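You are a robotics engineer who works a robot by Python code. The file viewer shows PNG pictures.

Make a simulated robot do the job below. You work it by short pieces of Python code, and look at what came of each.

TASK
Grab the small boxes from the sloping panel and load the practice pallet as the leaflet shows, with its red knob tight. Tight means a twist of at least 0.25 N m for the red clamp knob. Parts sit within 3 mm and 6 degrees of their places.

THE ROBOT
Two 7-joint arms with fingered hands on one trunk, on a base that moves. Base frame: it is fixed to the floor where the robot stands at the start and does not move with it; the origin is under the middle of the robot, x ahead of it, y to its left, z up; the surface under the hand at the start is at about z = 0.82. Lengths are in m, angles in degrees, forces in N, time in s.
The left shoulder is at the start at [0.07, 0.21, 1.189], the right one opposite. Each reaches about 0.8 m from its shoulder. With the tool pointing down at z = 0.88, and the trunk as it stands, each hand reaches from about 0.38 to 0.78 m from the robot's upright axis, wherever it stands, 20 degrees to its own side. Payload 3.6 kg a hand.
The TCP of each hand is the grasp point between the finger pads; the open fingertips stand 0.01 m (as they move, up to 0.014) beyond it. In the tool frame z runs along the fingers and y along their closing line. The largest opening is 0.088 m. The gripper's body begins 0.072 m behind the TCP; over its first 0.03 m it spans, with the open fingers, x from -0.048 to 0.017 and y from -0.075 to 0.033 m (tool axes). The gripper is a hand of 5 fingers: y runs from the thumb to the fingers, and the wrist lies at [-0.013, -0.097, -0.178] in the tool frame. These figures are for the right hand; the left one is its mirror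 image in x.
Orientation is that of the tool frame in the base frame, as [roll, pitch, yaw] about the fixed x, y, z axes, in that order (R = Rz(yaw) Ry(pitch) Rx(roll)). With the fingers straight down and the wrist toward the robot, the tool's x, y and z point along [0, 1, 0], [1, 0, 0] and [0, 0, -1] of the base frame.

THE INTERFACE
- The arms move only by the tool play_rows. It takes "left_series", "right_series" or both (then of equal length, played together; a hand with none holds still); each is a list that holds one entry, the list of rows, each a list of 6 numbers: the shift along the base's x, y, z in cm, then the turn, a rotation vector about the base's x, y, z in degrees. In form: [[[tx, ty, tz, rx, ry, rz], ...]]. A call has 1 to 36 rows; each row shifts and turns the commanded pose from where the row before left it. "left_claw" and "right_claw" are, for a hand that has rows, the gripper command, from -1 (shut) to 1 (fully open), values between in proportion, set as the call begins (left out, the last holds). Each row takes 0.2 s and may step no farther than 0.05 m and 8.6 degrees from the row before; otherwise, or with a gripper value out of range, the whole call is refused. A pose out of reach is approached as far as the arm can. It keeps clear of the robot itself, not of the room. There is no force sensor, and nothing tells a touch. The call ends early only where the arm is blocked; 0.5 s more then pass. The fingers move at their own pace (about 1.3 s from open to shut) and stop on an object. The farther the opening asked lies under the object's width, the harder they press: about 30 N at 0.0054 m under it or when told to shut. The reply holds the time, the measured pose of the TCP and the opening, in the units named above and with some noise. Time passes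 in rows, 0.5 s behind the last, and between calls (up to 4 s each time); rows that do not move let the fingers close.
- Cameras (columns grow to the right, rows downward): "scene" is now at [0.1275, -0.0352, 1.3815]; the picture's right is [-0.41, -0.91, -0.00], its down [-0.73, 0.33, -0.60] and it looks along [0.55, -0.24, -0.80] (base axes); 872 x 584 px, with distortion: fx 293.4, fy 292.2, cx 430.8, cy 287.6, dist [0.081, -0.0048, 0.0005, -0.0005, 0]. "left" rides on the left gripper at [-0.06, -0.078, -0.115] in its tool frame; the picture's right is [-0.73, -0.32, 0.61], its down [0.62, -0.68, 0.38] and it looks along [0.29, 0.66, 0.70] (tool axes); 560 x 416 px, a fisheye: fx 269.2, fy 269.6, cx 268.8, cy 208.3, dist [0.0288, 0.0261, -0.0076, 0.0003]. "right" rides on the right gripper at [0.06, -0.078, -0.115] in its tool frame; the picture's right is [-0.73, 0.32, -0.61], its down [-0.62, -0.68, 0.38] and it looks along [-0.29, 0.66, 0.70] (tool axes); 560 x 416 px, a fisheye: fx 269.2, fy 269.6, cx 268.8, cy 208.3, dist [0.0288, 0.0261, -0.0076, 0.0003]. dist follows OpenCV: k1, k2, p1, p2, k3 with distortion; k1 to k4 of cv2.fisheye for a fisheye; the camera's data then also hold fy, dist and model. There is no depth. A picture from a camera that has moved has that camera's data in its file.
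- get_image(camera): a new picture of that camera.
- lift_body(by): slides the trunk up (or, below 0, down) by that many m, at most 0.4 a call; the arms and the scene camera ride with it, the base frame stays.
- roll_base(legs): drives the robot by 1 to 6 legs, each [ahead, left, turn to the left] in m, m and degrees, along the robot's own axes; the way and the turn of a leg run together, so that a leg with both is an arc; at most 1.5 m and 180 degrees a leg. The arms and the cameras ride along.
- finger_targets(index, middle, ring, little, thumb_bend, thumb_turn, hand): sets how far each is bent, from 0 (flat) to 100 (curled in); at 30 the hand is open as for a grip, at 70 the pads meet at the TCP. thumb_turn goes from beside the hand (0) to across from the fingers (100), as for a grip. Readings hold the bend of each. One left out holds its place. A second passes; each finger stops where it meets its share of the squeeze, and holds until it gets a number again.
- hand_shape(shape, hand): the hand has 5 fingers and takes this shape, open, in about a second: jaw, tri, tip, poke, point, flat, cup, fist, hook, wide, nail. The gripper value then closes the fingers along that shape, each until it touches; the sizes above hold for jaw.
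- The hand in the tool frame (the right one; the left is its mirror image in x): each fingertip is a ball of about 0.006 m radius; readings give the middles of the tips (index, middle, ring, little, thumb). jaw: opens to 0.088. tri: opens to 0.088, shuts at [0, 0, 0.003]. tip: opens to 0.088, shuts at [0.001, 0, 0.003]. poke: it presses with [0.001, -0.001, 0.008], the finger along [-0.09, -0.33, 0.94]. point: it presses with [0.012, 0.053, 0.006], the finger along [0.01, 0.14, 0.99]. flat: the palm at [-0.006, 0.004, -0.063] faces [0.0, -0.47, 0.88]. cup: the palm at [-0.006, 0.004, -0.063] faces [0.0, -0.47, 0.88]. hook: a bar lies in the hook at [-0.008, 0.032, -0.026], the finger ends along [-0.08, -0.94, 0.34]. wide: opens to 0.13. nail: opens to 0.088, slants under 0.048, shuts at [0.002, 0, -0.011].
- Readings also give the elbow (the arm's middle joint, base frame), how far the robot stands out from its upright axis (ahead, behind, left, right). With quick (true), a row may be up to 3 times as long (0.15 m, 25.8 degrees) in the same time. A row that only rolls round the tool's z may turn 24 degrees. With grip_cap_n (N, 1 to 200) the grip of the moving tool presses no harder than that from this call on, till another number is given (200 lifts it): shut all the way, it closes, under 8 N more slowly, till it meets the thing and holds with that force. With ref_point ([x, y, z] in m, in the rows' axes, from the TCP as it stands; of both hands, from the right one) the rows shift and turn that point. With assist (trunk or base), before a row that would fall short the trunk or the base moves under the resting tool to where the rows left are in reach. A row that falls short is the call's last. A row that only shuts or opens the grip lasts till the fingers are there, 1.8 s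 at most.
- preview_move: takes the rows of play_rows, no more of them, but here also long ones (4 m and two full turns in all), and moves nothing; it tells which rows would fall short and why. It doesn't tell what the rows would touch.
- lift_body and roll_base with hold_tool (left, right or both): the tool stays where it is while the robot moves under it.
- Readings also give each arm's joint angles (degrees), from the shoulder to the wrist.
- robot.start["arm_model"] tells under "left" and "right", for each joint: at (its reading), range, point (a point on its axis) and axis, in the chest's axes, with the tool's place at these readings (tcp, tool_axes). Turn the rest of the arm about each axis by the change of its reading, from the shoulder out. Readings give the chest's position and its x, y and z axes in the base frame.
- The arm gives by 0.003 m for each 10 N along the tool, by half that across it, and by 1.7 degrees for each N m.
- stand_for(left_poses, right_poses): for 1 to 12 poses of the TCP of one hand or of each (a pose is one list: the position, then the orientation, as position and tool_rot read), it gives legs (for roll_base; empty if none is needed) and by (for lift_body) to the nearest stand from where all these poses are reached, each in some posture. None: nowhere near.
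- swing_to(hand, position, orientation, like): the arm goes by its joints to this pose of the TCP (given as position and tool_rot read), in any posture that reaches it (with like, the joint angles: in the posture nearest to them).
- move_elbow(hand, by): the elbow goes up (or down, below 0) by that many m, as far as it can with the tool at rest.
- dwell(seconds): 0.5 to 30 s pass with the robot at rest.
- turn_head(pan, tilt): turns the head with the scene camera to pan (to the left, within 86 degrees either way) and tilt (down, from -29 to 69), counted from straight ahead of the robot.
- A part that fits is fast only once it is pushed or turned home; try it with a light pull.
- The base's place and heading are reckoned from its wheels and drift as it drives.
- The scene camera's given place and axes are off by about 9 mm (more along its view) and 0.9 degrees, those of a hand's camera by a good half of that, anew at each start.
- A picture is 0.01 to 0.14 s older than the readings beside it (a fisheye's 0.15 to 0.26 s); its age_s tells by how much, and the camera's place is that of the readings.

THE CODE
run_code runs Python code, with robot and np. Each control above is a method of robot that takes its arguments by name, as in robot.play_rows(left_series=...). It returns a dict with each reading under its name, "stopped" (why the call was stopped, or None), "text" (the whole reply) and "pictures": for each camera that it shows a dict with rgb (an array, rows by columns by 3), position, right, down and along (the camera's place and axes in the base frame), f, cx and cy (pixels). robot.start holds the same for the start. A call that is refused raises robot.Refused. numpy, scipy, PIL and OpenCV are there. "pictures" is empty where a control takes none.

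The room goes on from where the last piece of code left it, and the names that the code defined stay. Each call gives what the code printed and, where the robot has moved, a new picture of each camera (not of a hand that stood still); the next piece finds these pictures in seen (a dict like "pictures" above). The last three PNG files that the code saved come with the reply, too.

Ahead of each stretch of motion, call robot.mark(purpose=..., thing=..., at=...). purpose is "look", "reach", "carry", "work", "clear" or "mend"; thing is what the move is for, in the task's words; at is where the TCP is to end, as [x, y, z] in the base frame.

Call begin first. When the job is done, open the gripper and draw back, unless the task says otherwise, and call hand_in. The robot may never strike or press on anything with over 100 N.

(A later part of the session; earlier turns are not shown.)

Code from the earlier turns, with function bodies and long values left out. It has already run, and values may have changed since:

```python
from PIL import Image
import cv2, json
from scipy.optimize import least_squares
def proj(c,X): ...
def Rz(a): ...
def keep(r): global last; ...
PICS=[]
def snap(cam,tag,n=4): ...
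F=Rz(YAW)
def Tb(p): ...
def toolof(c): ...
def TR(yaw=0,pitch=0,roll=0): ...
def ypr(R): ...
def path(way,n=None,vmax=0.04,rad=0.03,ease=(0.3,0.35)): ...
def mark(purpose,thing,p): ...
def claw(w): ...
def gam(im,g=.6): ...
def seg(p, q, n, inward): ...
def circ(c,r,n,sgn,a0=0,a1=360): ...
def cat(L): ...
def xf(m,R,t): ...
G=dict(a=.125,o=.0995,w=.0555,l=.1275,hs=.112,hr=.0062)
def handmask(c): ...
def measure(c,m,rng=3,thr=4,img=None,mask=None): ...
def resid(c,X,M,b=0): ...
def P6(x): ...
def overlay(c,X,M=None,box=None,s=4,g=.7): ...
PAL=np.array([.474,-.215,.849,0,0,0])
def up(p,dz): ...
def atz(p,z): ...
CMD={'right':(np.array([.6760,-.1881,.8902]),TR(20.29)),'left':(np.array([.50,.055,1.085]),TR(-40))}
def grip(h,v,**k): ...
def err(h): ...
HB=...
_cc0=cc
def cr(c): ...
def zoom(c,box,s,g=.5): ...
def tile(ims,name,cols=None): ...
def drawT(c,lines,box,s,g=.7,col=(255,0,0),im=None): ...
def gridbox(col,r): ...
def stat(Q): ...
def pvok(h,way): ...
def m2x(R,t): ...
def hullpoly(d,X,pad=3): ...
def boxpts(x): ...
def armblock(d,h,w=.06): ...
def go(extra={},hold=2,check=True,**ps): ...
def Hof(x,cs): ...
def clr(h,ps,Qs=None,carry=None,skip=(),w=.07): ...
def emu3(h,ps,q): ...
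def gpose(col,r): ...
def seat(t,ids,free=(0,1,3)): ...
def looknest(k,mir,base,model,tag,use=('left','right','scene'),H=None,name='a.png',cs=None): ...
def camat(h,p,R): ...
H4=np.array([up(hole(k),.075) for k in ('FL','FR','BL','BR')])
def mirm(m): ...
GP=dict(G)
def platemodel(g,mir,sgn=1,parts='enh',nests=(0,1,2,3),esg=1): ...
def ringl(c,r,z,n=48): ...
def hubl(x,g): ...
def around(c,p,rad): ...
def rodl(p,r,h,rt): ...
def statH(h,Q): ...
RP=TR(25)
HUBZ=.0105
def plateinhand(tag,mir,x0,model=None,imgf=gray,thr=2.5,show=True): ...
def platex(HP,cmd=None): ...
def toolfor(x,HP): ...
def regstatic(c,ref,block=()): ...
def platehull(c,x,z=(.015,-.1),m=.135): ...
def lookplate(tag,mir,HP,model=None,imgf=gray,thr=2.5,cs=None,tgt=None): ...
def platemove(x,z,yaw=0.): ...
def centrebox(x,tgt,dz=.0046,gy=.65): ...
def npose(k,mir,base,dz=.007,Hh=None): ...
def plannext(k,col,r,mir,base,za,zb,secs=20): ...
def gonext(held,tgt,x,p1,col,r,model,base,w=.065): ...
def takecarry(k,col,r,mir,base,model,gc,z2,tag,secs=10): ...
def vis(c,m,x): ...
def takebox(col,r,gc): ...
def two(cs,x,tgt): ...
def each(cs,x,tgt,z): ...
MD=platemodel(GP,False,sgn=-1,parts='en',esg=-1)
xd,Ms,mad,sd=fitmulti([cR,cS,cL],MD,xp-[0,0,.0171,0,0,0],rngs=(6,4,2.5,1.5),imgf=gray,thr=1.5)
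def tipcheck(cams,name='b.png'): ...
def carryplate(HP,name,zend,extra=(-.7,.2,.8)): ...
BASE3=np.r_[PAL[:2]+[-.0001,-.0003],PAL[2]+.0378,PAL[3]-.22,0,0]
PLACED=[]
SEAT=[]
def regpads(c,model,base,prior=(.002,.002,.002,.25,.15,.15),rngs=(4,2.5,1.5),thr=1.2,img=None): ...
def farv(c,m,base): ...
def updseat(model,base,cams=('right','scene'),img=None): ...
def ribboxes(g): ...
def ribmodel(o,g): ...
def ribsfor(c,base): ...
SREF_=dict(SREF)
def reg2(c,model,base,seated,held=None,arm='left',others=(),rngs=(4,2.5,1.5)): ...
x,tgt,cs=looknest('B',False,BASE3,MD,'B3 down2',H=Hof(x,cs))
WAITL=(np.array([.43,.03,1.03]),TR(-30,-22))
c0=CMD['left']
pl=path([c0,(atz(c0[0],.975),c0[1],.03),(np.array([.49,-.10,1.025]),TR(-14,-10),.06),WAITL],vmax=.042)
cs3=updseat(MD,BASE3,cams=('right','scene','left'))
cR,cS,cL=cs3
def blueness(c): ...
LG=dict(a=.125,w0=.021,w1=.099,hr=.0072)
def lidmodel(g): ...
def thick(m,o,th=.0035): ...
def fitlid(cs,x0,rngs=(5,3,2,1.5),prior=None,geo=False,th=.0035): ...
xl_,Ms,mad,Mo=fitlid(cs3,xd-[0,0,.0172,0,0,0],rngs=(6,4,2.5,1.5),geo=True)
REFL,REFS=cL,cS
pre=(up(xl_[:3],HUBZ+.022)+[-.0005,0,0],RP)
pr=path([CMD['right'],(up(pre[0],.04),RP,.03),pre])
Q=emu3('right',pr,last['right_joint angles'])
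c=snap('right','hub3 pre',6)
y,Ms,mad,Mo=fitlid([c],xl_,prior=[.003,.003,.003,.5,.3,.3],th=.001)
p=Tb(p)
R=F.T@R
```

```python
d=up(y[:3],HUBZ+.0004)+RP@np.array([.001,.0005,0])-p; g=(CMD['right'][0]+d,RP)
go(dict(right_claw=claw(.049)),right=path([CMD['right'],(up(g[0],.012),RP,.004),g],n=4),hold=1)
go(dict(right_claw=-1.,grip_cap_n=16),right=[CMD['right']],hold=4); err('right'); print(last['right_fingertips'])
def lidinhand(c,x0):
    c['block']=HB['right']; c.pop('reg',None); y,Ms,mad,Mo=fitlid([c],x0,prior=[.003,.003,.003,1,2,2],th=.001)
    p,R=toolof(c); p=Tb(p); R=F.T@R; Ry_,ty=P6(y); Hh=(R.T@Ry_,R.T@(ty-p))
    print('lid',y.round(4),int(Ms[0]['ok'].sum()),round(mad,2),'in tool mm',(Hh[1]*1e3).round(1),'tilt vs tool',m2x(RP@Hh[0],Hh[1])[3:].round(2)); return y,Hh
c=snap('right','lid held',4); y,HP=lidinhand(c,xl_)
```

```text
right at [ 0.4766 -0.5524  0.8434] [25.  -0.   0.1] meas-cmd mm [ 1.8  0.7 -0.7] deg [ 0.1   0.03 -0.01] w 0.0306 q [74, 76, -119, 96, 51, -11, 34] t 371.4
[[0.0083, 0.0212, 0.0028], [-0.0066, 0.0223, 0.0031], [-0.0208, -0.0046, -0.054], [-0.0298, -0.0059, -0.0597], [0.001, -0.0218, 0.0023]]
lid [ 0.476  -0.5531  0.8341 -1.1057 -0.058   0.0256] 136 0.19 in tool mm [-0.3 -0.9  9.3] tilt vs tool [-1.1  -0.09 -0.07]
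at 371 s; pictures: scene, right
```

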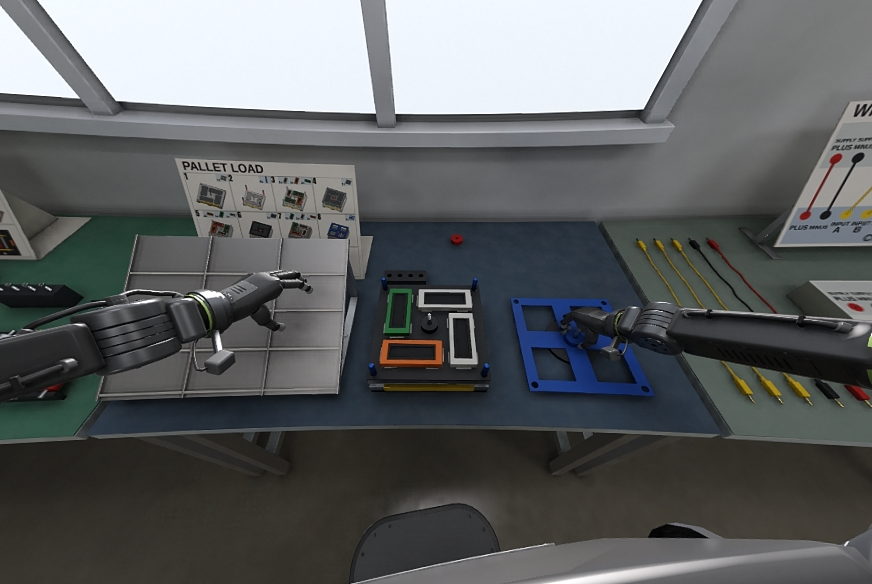

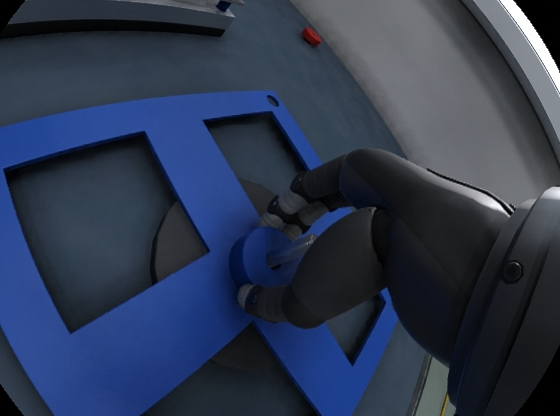

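```python
def looklid(tag,HP,cs=None):
    x0=platex(HP); cs=[snap(k,tag,5) for k in ('left','scene','right')] if cs is None else cs
    for c,ref in zip(cs[:2],(REFL,REFS)):
        ab=armblock(_cc0(c),'right'); regstatic(c,ref,ab+armblock(_cc0(c),'right')+[platehull(c,x0,z=(.015,-.03)),platehull(c,xl_,z=(.2,0))]+(armblock(_cc0(c),'left') if c['cam']=='scene' else []))
        c['block']=list(HB.get(c['cam'],[]))+ab+[hullpoly(cr(c),np.vstack([circ(up(x0[:3],z),.024,10,1)[0] for z in (0,.06)]))]
    x,Ms,mad,Mo=fitlid(cs[:2],x0,th=.001); f=np.array([1e3,1e3,1e3,1,1,1]); ref=np.r_[PAL,0,0][:6]
    print('lid-pallet',((x-ref)*f).round(2),[int(M['ok'].sum()) for M in Ms],round(mad,2))
    y,Hh=lidinhand(cs[2],x0); print('   right by readings',((y-ref)*f).round(2))
    tile([overlay(cr(k),xf(m,*P6(x))[0],M,s=s,g=.6) for k,M,m,s in zip(cs,Ms,Mo,(4,5))]+[cv2.resize(gam(cs[2]['rgb'],.55),None,fx=1.2,fy=1.2)],'a.png'); return x,Hh,cs
HP=carryplate(HP,'blue lid',.917,extra=(-.6,.3,.4))
x,HP,cs=looklid('lid above',HP)
```

```text
[ 0.4774 -0.2107  0.9561] [26.5107 -0.0475 -0.3851]
21 margin 22(j3) travel 335 maxstep 9 [[-0.553, 0.844], [-0.553, 0.848], [-0.553, 0.858], [-0.553, 0.875], [-0.553, 0.897], [-0.552, 0.923], [-0.54, 0.947], [-0.518, 0.966], [-0.492, 0.978], [-0.461, 0.981], [-0.43, 0.981], [-0.399, 0.981], [-0.368, 0.98], [-0.336, 0.98], [-0.306, 0.979], [-0.276, 0.979], [-0.25, 0.978], [-0.229, 0.977], [-0.217, 0.968], [-0.212, 0.959], [-0.211, 0.956]]
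right at [ 0.4768 -0.2111  0.9569] [26.6 -0.3 -0.3] meas-cmd mm [-0.6 -0.4  0.9] deg [ 0.2  -0.14  0.07] w 0.0294 q [84, 36, -108, 114, 38, -59, 78] t 377.1
static 298 left 40 shift mm [ 0.32  0.46 -0.57] deg [-0.019  0.001  0.004] mad 0.22
static 299 scene 199 shift mm [1.07 0.65 0.64] deg [-0.041  0.036  0.038] mad 0.1
lid-pallet [ 0.26  0.22 95.51 -0.65 -0.02 -0.02] [190, 158] 0.26
lid [ 0.4771 -0.2125  0.9474 -0.9596  0.1486  0.1431] 140 0.29 in tool mm [-1.4 -0.4  9.6] tilt vs tool [-2.54  0.5   0.26]
   right by readings [-0.75 -0.16 96.87 -0.77  0.15  0.13]
at 377 s; pictures: scene, right, a.png
```

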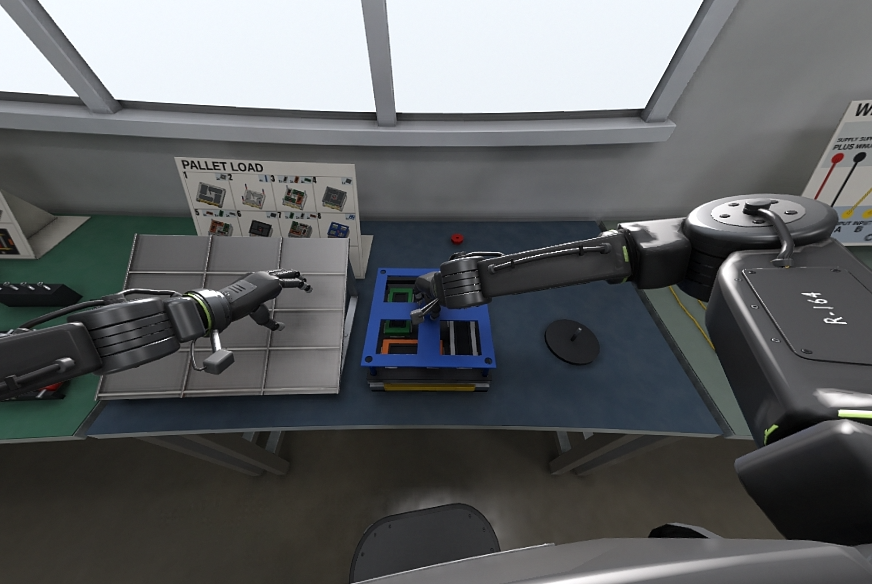

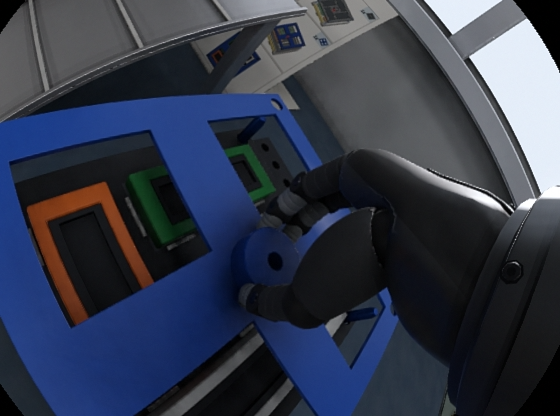

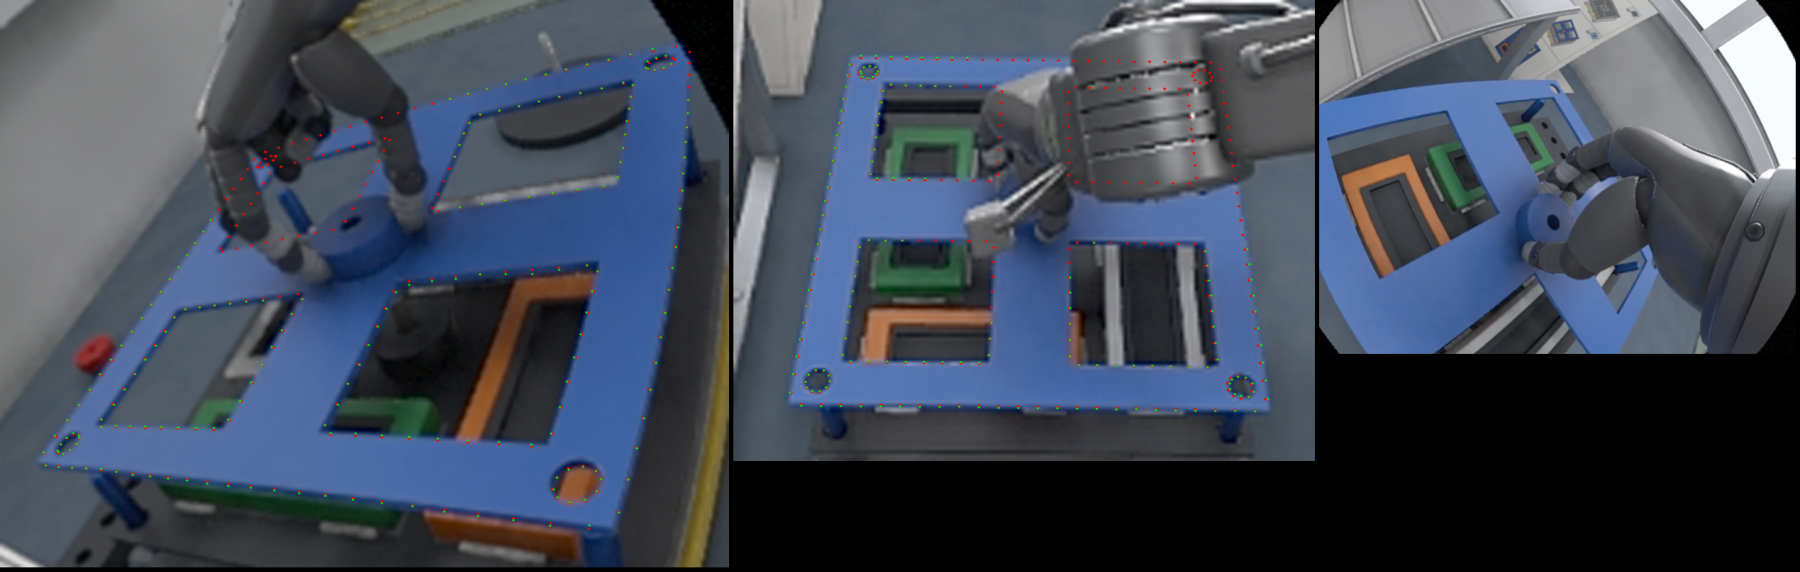

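```python
import inspect
mark('carry','blue lid',up(PAL[:3],.057+HUBZ))
xx=x.copy(); xx[3]=PAL[3]+(x[3]-PAL[3])*.6; xx[4:]=0
t1=platemove(xx,.0815); c0=CMD['right']
print((t1[0]-c0[0])*1e3, ypr(t1[1]))
mid=(np.r_[t1[0][:2],c0[0][2]-.001],t1[1])
ps=[c0,mid]+path([mid,t1],n=4)[1:]
r=go(right=ps)
x,HP,cs=looklid('lid stud',HP)
```

```text
[ -0.273   -0.2241 -14.0105] [26.9025 -0.0475 -0.3851]
static 301 left 40 shift mm [ 0.29  0.26 -0.71] deg [-0.014 -0.009  0.003] mad 0.17
static 302 scene 206 shift mm [ 1.72  0.76 -0.78] deg [-0.04   0.099  0.03 ] mad 0.11
lid-pallet [-0.21  0.03 82.48 -0.69  0.21  0.15] [194, 159] 0.23
lid [ 0.4787 -0.2113  0.9325 -0.8901  0.1153  0.0441] 140 0.22 in tool mm [-1.4 -0.5  9.6] tilt vs tool [-2.58  0.46  0.29]
   right by readings [ 0.85  1.06 82.   -0.7   0.11  0.04]
at 379 s; pictures: scene, right, a.png
```

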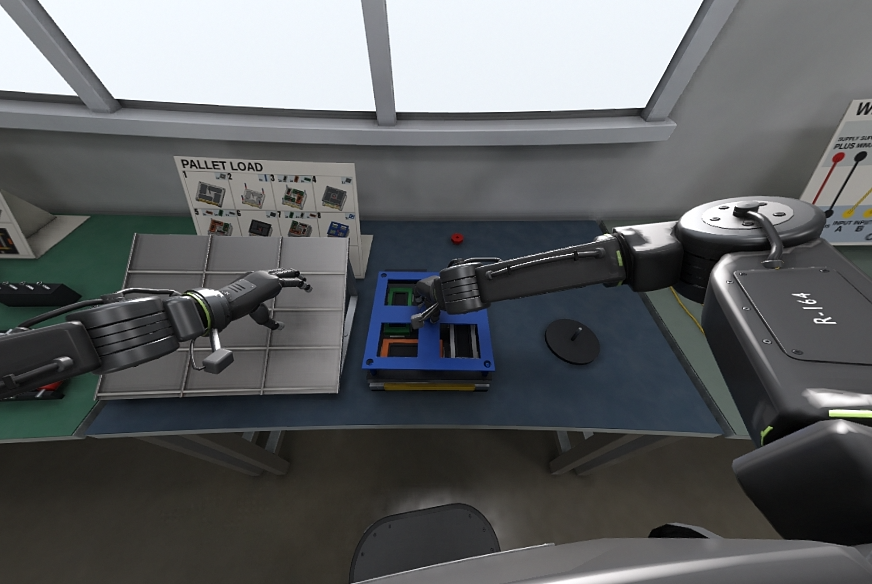

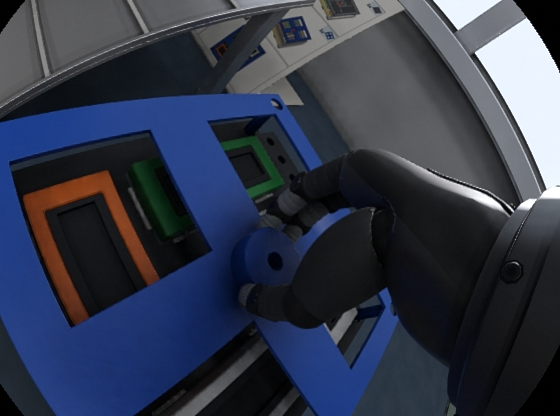

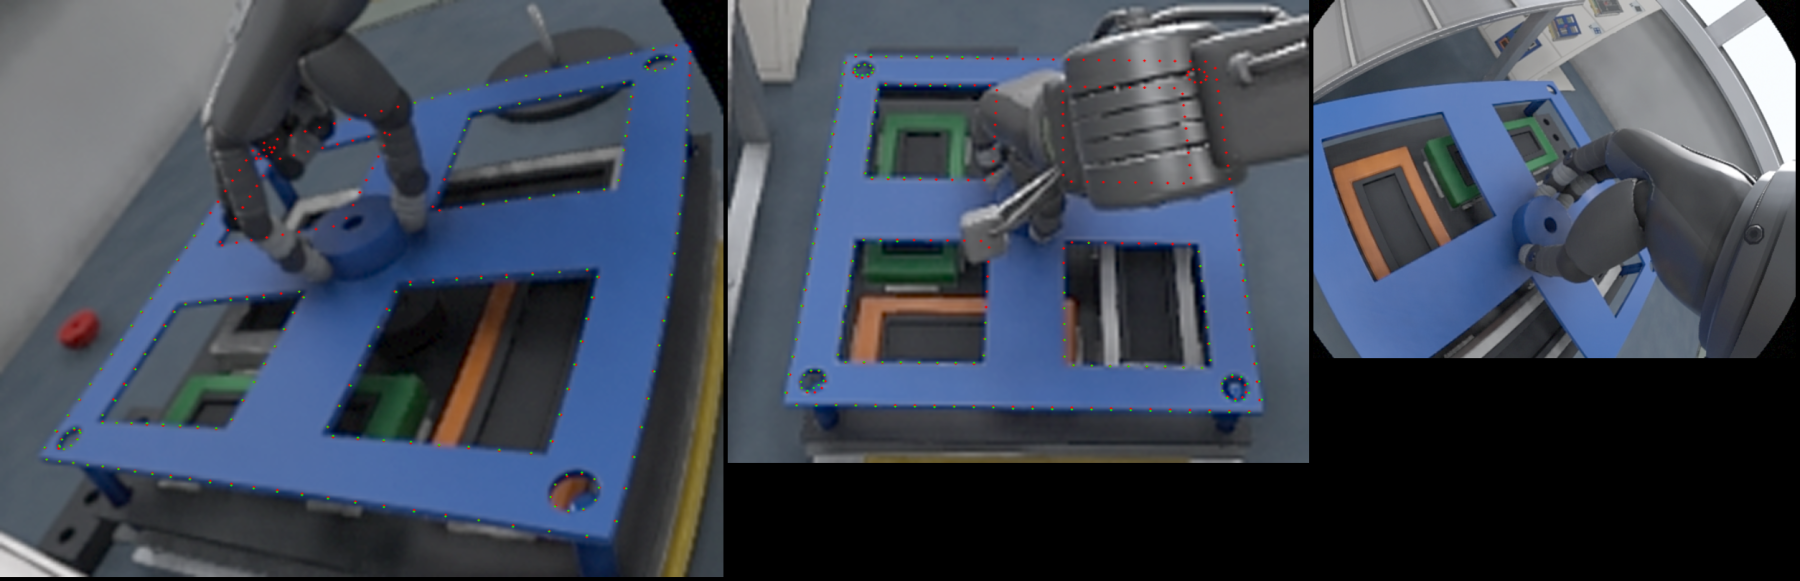

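```python
print(LG)
xx=x.copy(); xx[3]=PAL[3]+(x[3]-PAL[3])*.8; xx[4:]=0; xx[:2]=PAL[:2]+(x[:2]-PAL[:2])*.5
t1=platemove(xx,.066); c0=CMD['right']
print((t1[0]-c0[0])*1e3, ypr(t1[1]))
mid=(np.r_[t1[0][:2],c0[0][2]-.001],t1[1])
ps=[c0,mid]+path([mid,t1],n=5)[1:]
r=go(right=ps)
x,HP,cs=looklid('lid posts',HP)
```

```text
{'a': np.float64(0.12447248434224012), 'w0': np.float64(0.021834573193304), 'w1': np.float64(0.10092252013843707), 'hr': np.float64(0.006590508813774957)}
[  0.0938  -0.0203 -16.4794] [27.4514 -0.0475 -0.3851]
static 304 left 31 shift mm [ 0.42  0.42 -0.57] deg [-0.045  0.017 -0.009] mad 0.15
static 305 scene 210 shift mm [ 1.63  0.73 -0.81] deg [-0.039  0.096  0.029] mad 0.1
lid-pallet [-0.08 -0.9  65.63 -0.21  0.21 -0.03] [189, 151] 0.3
lid [ 0.4787 -0.2125  0.9172 -0.4366  0.167   0.0854] 136 0.24 in tool mm [-1.4 -0.4  9.6] tilt vs tool [-2.62  0.44  0.28]
   right by readings [ 0.86 -0.12 66.68 -0.25  0.16  0.08]
at 381 s; pictures: scene, right, a.png
```

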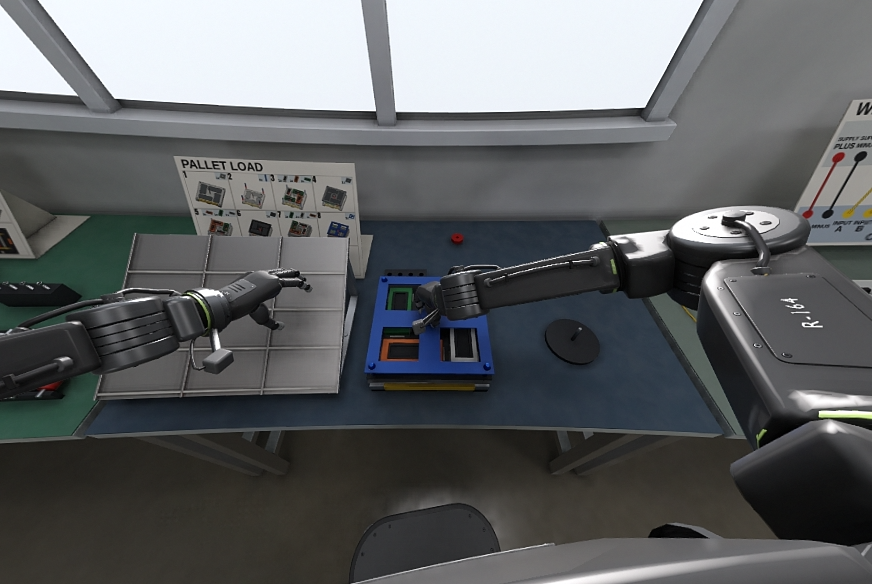

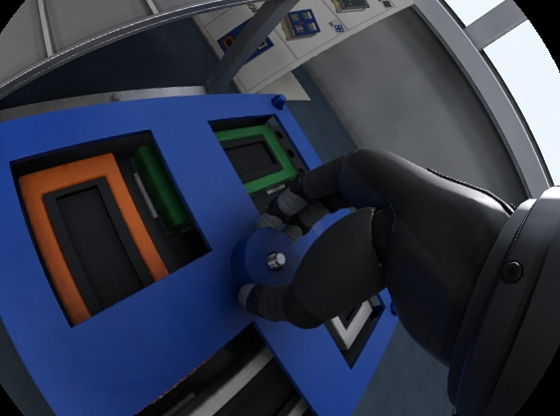

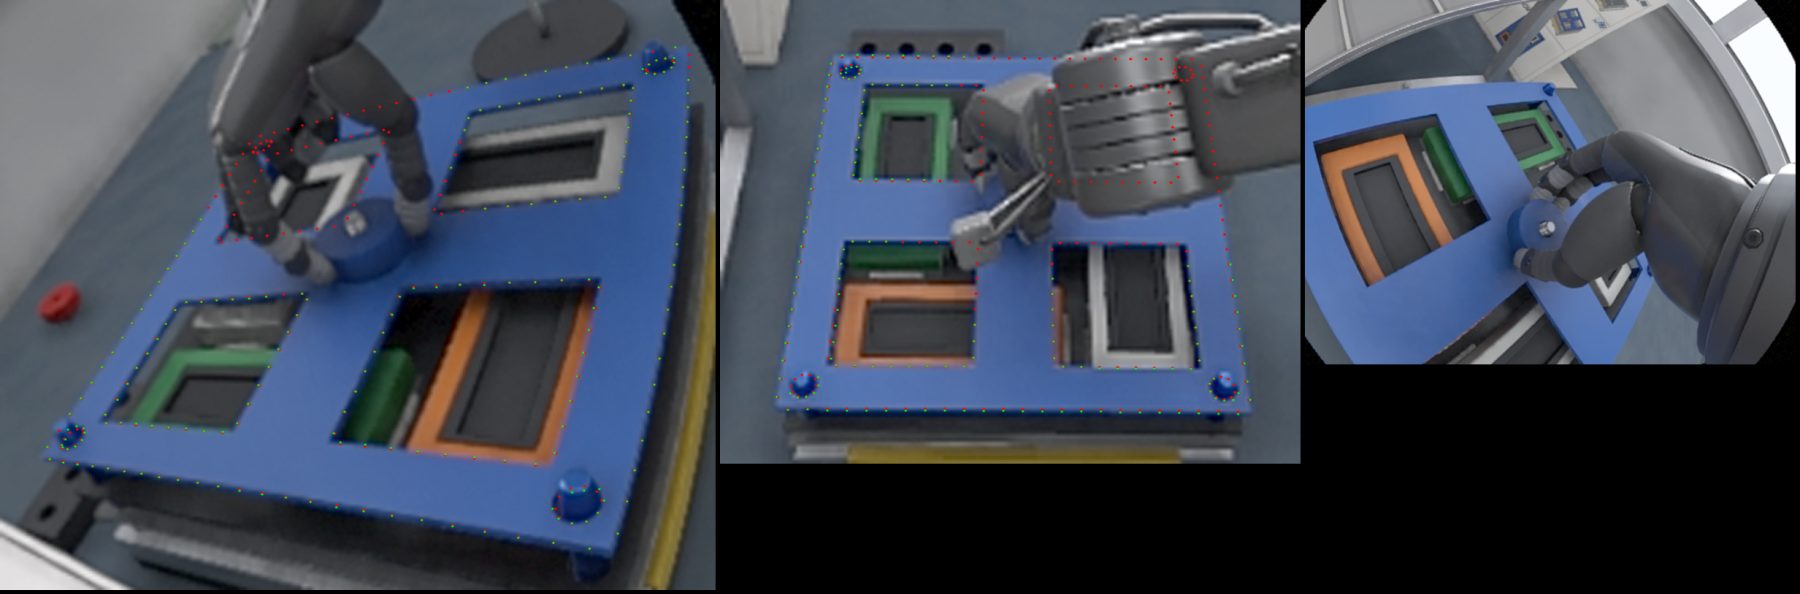

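```python
xx=x.copy(); xx[3]=PAL[3]; xx[4:]=0; xx[:2]=PAL[:2]+(x[:2]-PAL[:2])*.5
t1=platemove(xx,.0555); c0=CMD['right']
print((t1[0]-c0[0])*1e3, ypr(t1[1]))
r=go(right=path([c0,t1],n=4))
x,HP,cs=looklid('lid down',HP)
```

```text
[  0.0377   0.4489 -10.1269] [27.4514 -0.0475 -0.3851]
static 307 left 30 shift mm [-0.06  0.17 -0.5 ] deg [-0.025 -0.029 -0.008] mad 0.15
static 308 scene 215 shift mm [ 0.77  0.54 -0.33] deg [-0.035  0.078  0.024] mad 0.08
lid-pallet [-0.12  0.22 57.22 -0.1   0.02 -0.09] [187, 157] 0.27
lid [ 0.4784 -0.2119  0.9089 -0.3907  0.0712 -0.0256] 136 0.21 in tool mm [-1.6 -0.4  9. ] tilt vs tool [-2.5   0.35  0.1 ]
   right by readings [ 0.53  0.44 58.43 -0.2   0.07 -0.03]
at 382 s; pictures: scene, right, a.png
```

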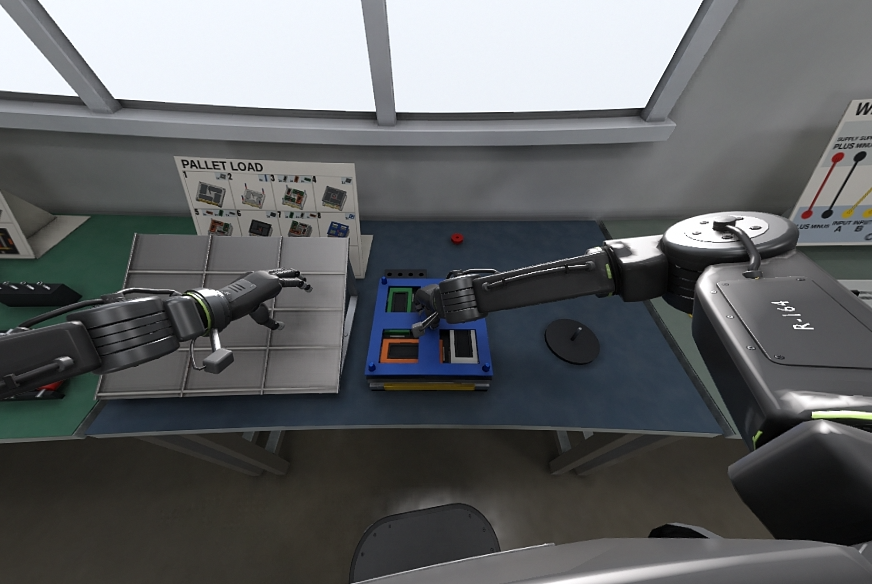

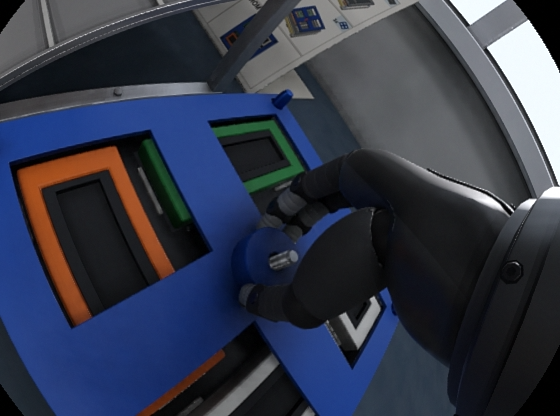

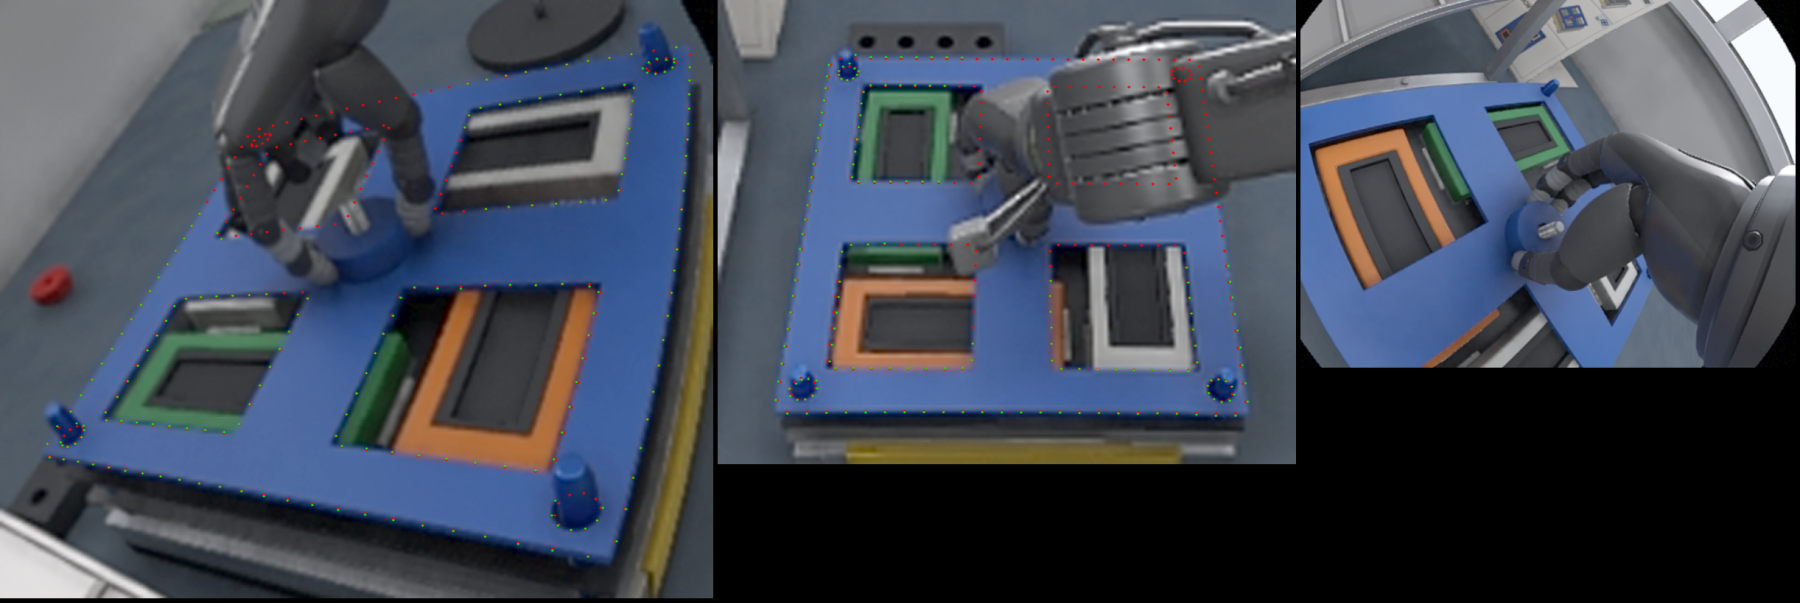

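```python
K0=np.array([.84,-.299,.835])
print([(i,p['tag'],p['cam']) for i,p in enumerate(PICS)][:60] if isinstance(PICS,list) else type(PICS))
ims=[]
for c in cs[:2]:
    d=cr(c); uv=proj(d,K0[None])[0]; print(uv)
    u,v=np.round(uv).astype(int)
    im=c['rgb'][v-16:v+16,u-16:u+16]
    ims.append(cv2.resize(np.clip(im,0,255).astype(np.uint8),None,fx=20,fy=20,interpolation=cv2.INTER_CUBIC))
tile(ims,'a.png')
```

```text
[(0, 'start', 'scene'), (1, 'start', 'left'), (2, 'start', 'right'), (3, 'stand', 'scene'), (4, 'stand', 'left'), (5, 'stand', 'right'), (6, 'look', 'scene'), (7, 'leaflet', 'left'), (8, 'over pallet', 'right'), (9, 'near posts', 'scene'), (10, 'near posts', 'right'), (11, 'at post', 'scene'), (12, 'at post', 'right'), (13, 'park', 'left'), (14, 'at post', 'scene'), (15, 'at post', 'right'), (16, 'park', 'left'), (17, 'post1 held', 'scene'), (18, 'post1 held', 'right'), (19, 'post1 held', 'left'), (20, 'post1 mouth', 'right'), (21, 'post1 mouth', 'scene'), (22, 'post1 mouth', 'left'), (23, 'post1 in', 'right'), (24, 'post1 press', 'right'), (25, 'post1 press', 'scene'), (26, 'post1 press', 'left'), (27, 'post1 open', 'right'), (28, 'post1 open', 'scene'), (29, 'post1 open', 'left'), (30, 'post1 regrip', 'right'), (31, 'post1 pull', 'right'), (32, 'post1 pull', 'scene'), (33, 'post1 press2', 'right'), (34, 'post1 open2', 'right'), (35, 'post1 open2', 'scene'), (36, 'post1 open2', 'left'), (37, 'post1 upright', 'right'), (38, 'post1 upright', 'scene'), (39, 'post1 upright', 'left'), (40, 'at post2', 'right'), (41, 'at post2', 'scene'), (42, 'at post2', 'left'), (43, 'post2 mouth', 'right'), (44, 'post2 mouth', 'scene'), (45, 'post2 mouth', 'left'), (46, 'post2 mouth b', 'right'), (47, 'post2 mouth b', 'scene'), (48, 'post2 mouth b', 'left'), (49, 'post2 mouth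 c', 'right'), (50, 'post2 mouth c', 'scene'), (51, 'post2 mouth c', 'left'), (52, 'post2 lifted', 'right'), (53, 'post2 lifted', 'scene'), (54, 'post2 lifted', 'left'), (55, 'post2 in', 'right'), (56, 'at post3', 'right'), (57, 'post3 mouth', 'right'), (58, 'post3 mouth', 'scene'), (59, 'post3 mouth', 'left')]
[334.2854 147.4269]
[456.2899 237.9567]
at 382 s; pictures: a.png
```

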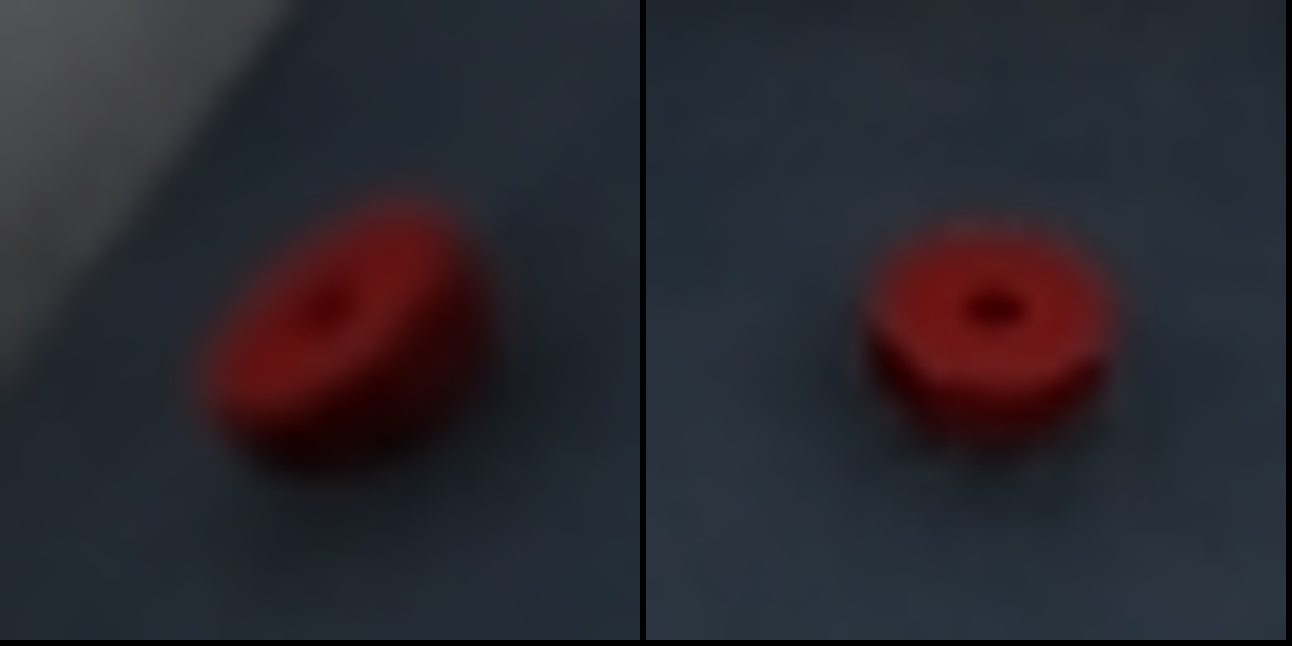

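```python
L=[]
for c in PICS:
    if c['cam']=='scene': continue
    try:
        d=cr(c); v=K0-d['position']
        if v@d['along']/np.linalg.norm(v)<.3: continue
        u,w=proj(d,K0[None])[0]
        if not(20<u<540 and 20<w<396): continue
        im=c['rgb'][int(w)-14:int(w)+14,int(u)-14:int(u)+14].astype(float)
        n=((im[...,0]>1.8*im[...,1])&(im[...,0]>25)).sum()
        L.append((int(n),c['id'],c['cam'],c['tag'],round(float(np.linalg.norm(v)),3)))
    except Exception as e: pass
L.sort(reverse=True); print(L[:12])
ims=[zoom(PICS[l[1]],around(PICS[l[1]],K0,24),9,.6) for l in L[:8] if min(around(PICS[l[1]],K0,24))>=0]
tile(ims,'a.png',4)
Image.fromarray(cv2.resize(gam(PICS[7]['rgb'],.7),None,fx=3,fy=3,interpolation=cv2.INTER_CUBIC)).save('b.png')
```

```text
[(512, 61, 'right', 'at post4', 0.377), (484, 60, 'right', 'post3 in', 0.383), (465, 57, 'right', 'post3 mouth', 0.397), (431, 135, 'left', 'B1 down', 0.395), (428, 284, 'left', 'B3 above', 0.412), (428, 129, 'left', 'B1 above', 0.397), (426, 172, 'left', 'B2 down', 0.407), (425, 166, 'left', 'B2 above', 0.411), (424, 290, 'left', 'B3 down2', 0.412), (423, 287, 'left', 'B3 down', 0.411), (421, 132, 'left', 'B1 above2', 0.397), (418, 169, 'left', 'B2 above2', 0.409)]
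at 382 s; pictures: a.png, b.png
```

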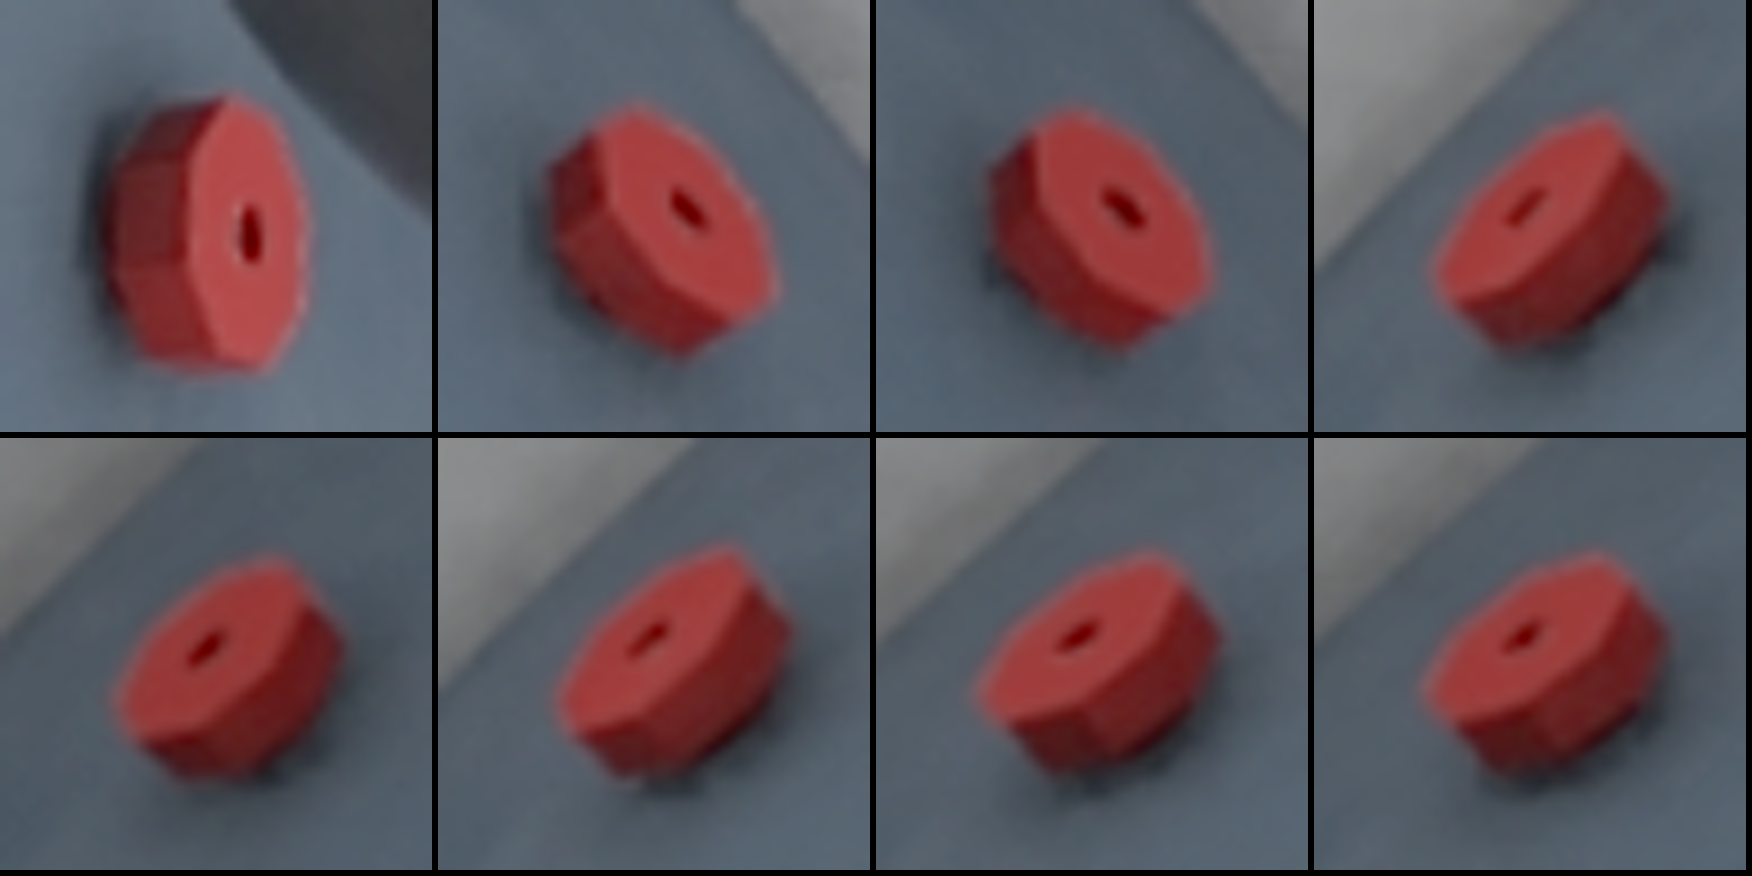

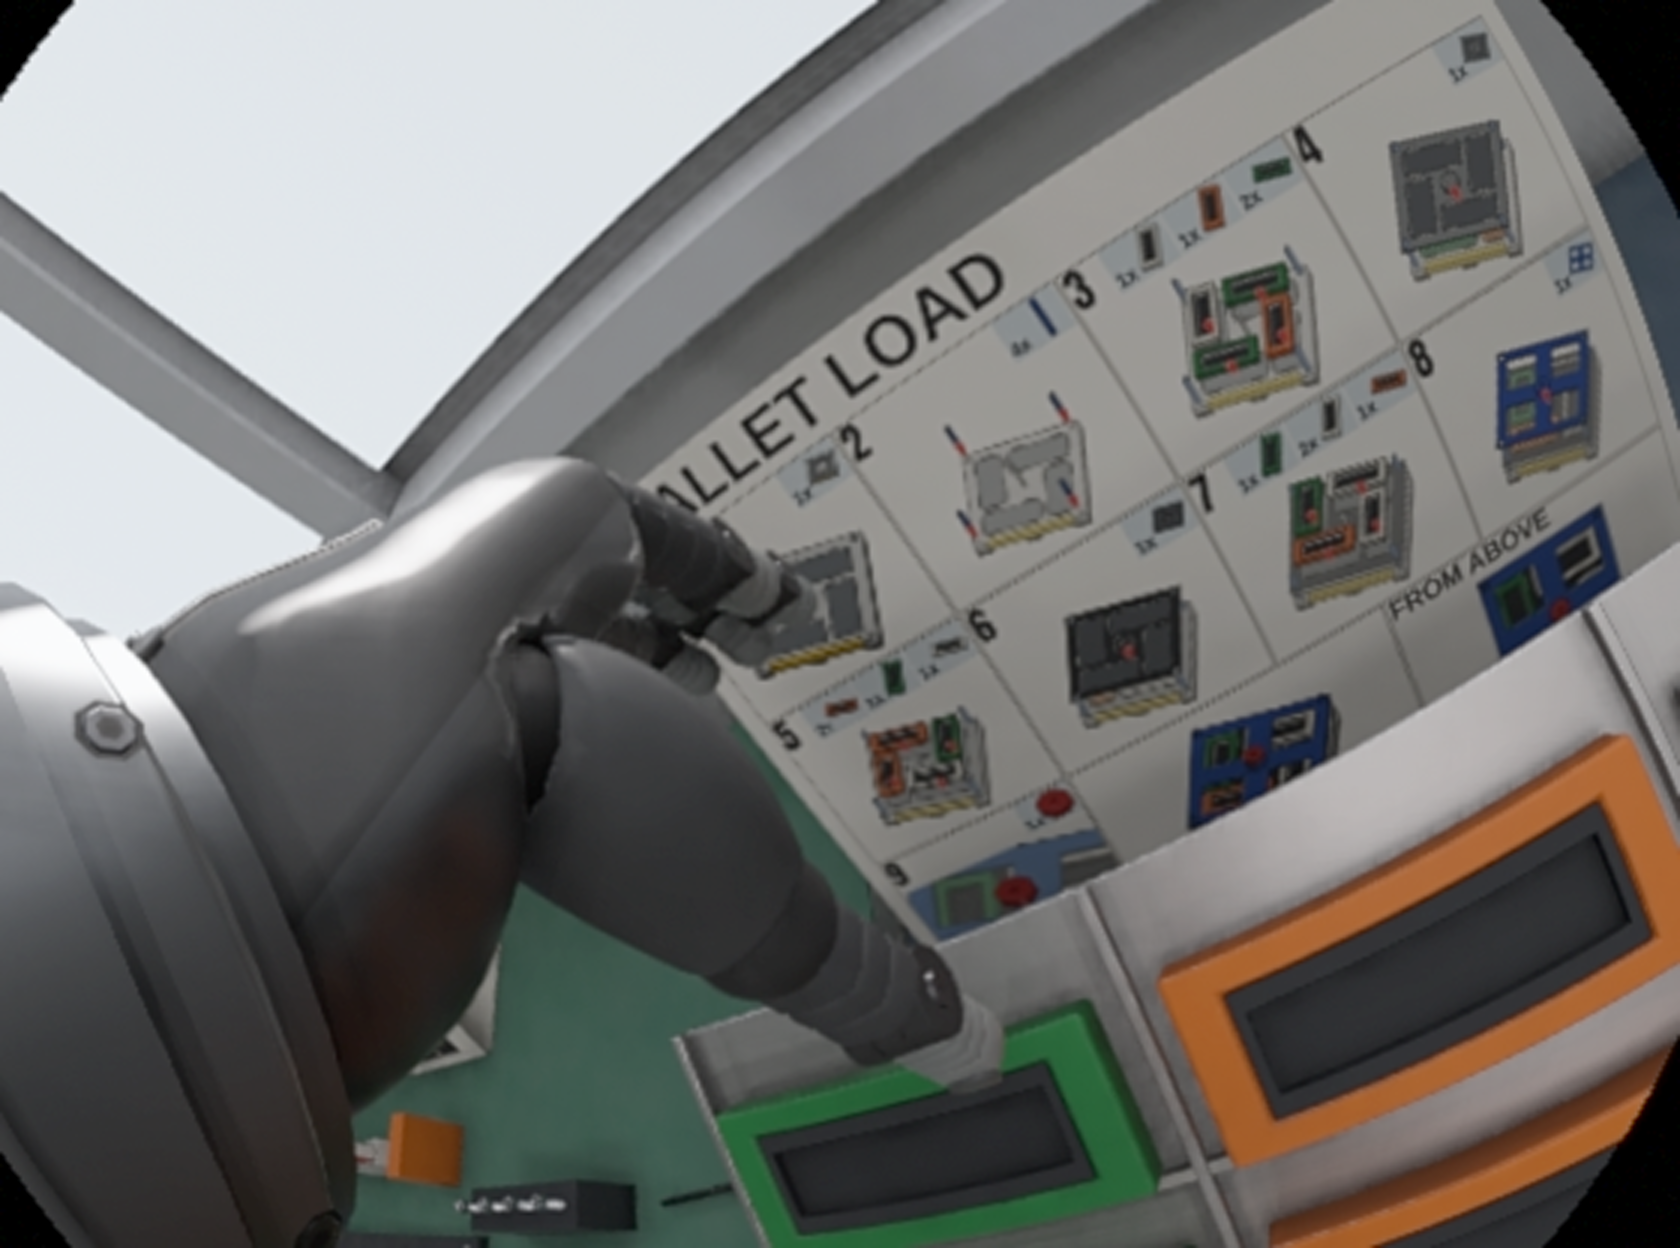

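```python
def redness(c):
    a=c['rgb'].astype(np.float32); return a[...,0]-.5*(a[...,1]+a[...,2])
KG=dict(a=.0185,h=.013,hr=.004)
def knobmodel(g,o):
    """origin at top centre; faces' normals at k*45deg; o=camera in knob frame. returns silhouette edges (red inside) and inner edges (top brighter)"""
    a=g['a']; h=g['h']; s=a*np.tan(np.pi/8); sil=[]; inn=[]
    nr=[np.array([np.cos(k*np.pi/4),np.sin(k*np.pi/4),0]) for k in range(8)]
    vis=g.get('vis') or [bool((o-a*n)@n>0) for n in nr]
    for k,n in enumerate(nr):
        t=np.array([-n[1],n[0],0]); p,q=a*n-.7*s*t,a*n+.7*s*t
        if vis[k]:
            inn.append(seg(p,q,4,-n)); sil.append(seg(p-[0,0,h],q-[0,0,h],4,[0,0,1.]))
        else: sil.append(seg(p,q,4,-n))
        if vis[k]!=vis[(k+1)%8]:
            e=a*n+s*t; sil.append(seg(e-[0,0,.2*h],e-[0,0,.8*h],4,-t if vis[k] else np.array([-nr[(k+1)%8][1],nr[(k+1)%8][0],0])))
    inn.append(circ([0,0,0],g['hr'],10,1))
    return cat(sil),cat(inn),vis
def fitknob(cs,x0,rngs=(4,3,2,1.5),geo=False,free=False,tilt=False,prior=None):
    x=np.array(x0,float); sc=np.array([.001]*3+[1.]*3); ds=[cr(c) for c in cs]; keys=list(KG); gz=np.array([KG[k] for k in keys]); n=len(cs); off=np.zeros((n,2))
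    sh=lambda d,o:dict(d,cx=d['cx']+o[0],cy=d['cy']+o[1])
    for rg in rngs:
        R,t=P6(x); os_=[R.T@(d['position']-t) for d in ds]; Mo=[knobmodel(dict(zip(keys,gz)),o) for o in os_]
        Ms=[(measure(sh(d,of),xf(m[0],R,t),rg,3,redness(c),mask=handmask(c)),measure(sh(d,of),xf(m[1],R,t),rg,3,c['rgb'][...,0].astype(np.float32),mask=handmask(c))) for c,d,m,of in zip(cs,ds,Mo,off)]
        def f(z):
            y=x+z[:6]*sc; R,t=P6(y); g=gz+z[6:9]*1e-3*geo; of=off+z[9:].reshape(n,2)*free
            mm=[knobmodel(dict(zip(keys,g),vis=m[2]),o) for m,o in zip(Mo,os_)]
            e=np.concatenate([resid(sh(d,o),m[j][0]@R.T+t,M[j]) for d,M,m,o in zip(ds,Ms,mm,of) for j in (0,1)]+[z[6:9]*.1,of.ravel()*.3,z[9:]*.01,y[4:]*(0.01 if tilt else 20)])
            return e if prior is None else np.r_[e,.3*(y-x0)/np.array(prior)]
        s=least_squares(f,np.zeros(9+2*n),loss='cauchy',f_scale=max(.3,rg/5)); x=x+s.x[:6]*sc; gz=gz+s.x[6:9]*1e-3*geo; off=off+s.x[9:].reshape(n,2)*free
    N=sum(M[j]['ok'].sum() for M in Ms for j in (0,1)); mad=1.48*np.median(np.abs(s.fun[:N]))
    if geo: print('geo',(gz*1e3).round(2)); KG.update(zip(keys,gz))
    return x,Ms,mad,Mo,off,s.cost
def showknob(c,x,M,m,off=(0,0),rad=24,s=9):
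    d=cr(c); d=dict(d,cx=d['cx']+off[0],cy=d['cy']+off[1]); X=np.vstack([xf(m[j],*P6(x))[0] for j in (0,1)]); MM={k:np.concatenate([M[j][k] for j in (0,1)]) for k in M[0]}
    b=around(c,x[:3]-[0,0,.005],rad); b=(max(b[0],0),max(b[1],0),b[2],b[3])
    return overlay(d,X,MM,box=b,s=s,g=.6)
ks=[dict(PICS[i],block=[]) for i in (61,60,57,135,284,172,290)]+[dict(cs[0],block=[]),dict(cs[1],block=[])]
for y0 in (0,15,30):
    KG.update(a=.0185,h=.013,hr=.004)
    xk,Ms,mad,Mo,off,cost=fitknob(ks,[.84,-.3,.841,y0,0,0],geo=True,free=True,rngs=(5,4,3,2,1.5,1.5))
    print(xk,mad,cost)
print(off.round(1))
tile([showknob(c,xk,M,m,o,s=7) for c,M,m,o in zip(ks,Ms,Mo,off)],'a.png',5)
```

```text
geo [17.8  11.36  3.89]
[ 0.8287 -0.2989  0.8386 -7.0324 -0.0039  0.0006] 0.15509836474112582 9.39781198978761
geo [17.16 11.44  3.74]
[ 0.8201 -0.2928  0.8406 15.673  -0.0029 -0.0003] 0.3193125803581649 17.29680542413825
geo [17.81 11.36  3.87]
[ 0.8288 -0.2992  0.8383 37.8458 -0.0031 -0.0022] 0.15364079866095667 9.499381632595023
[[ 3.1 -5. ]
 [ 3.7 -3. ]
 [ 3.9 -3. ]
 [-2.  -2.8]
 [-2.8 -2.5]
 [-3.9 -2.4]
 [-2.7 -2.4]
 [-2.4 -0.1]
 [ 0.3 -2.6]]
at 382 s; pictures: a.png
```

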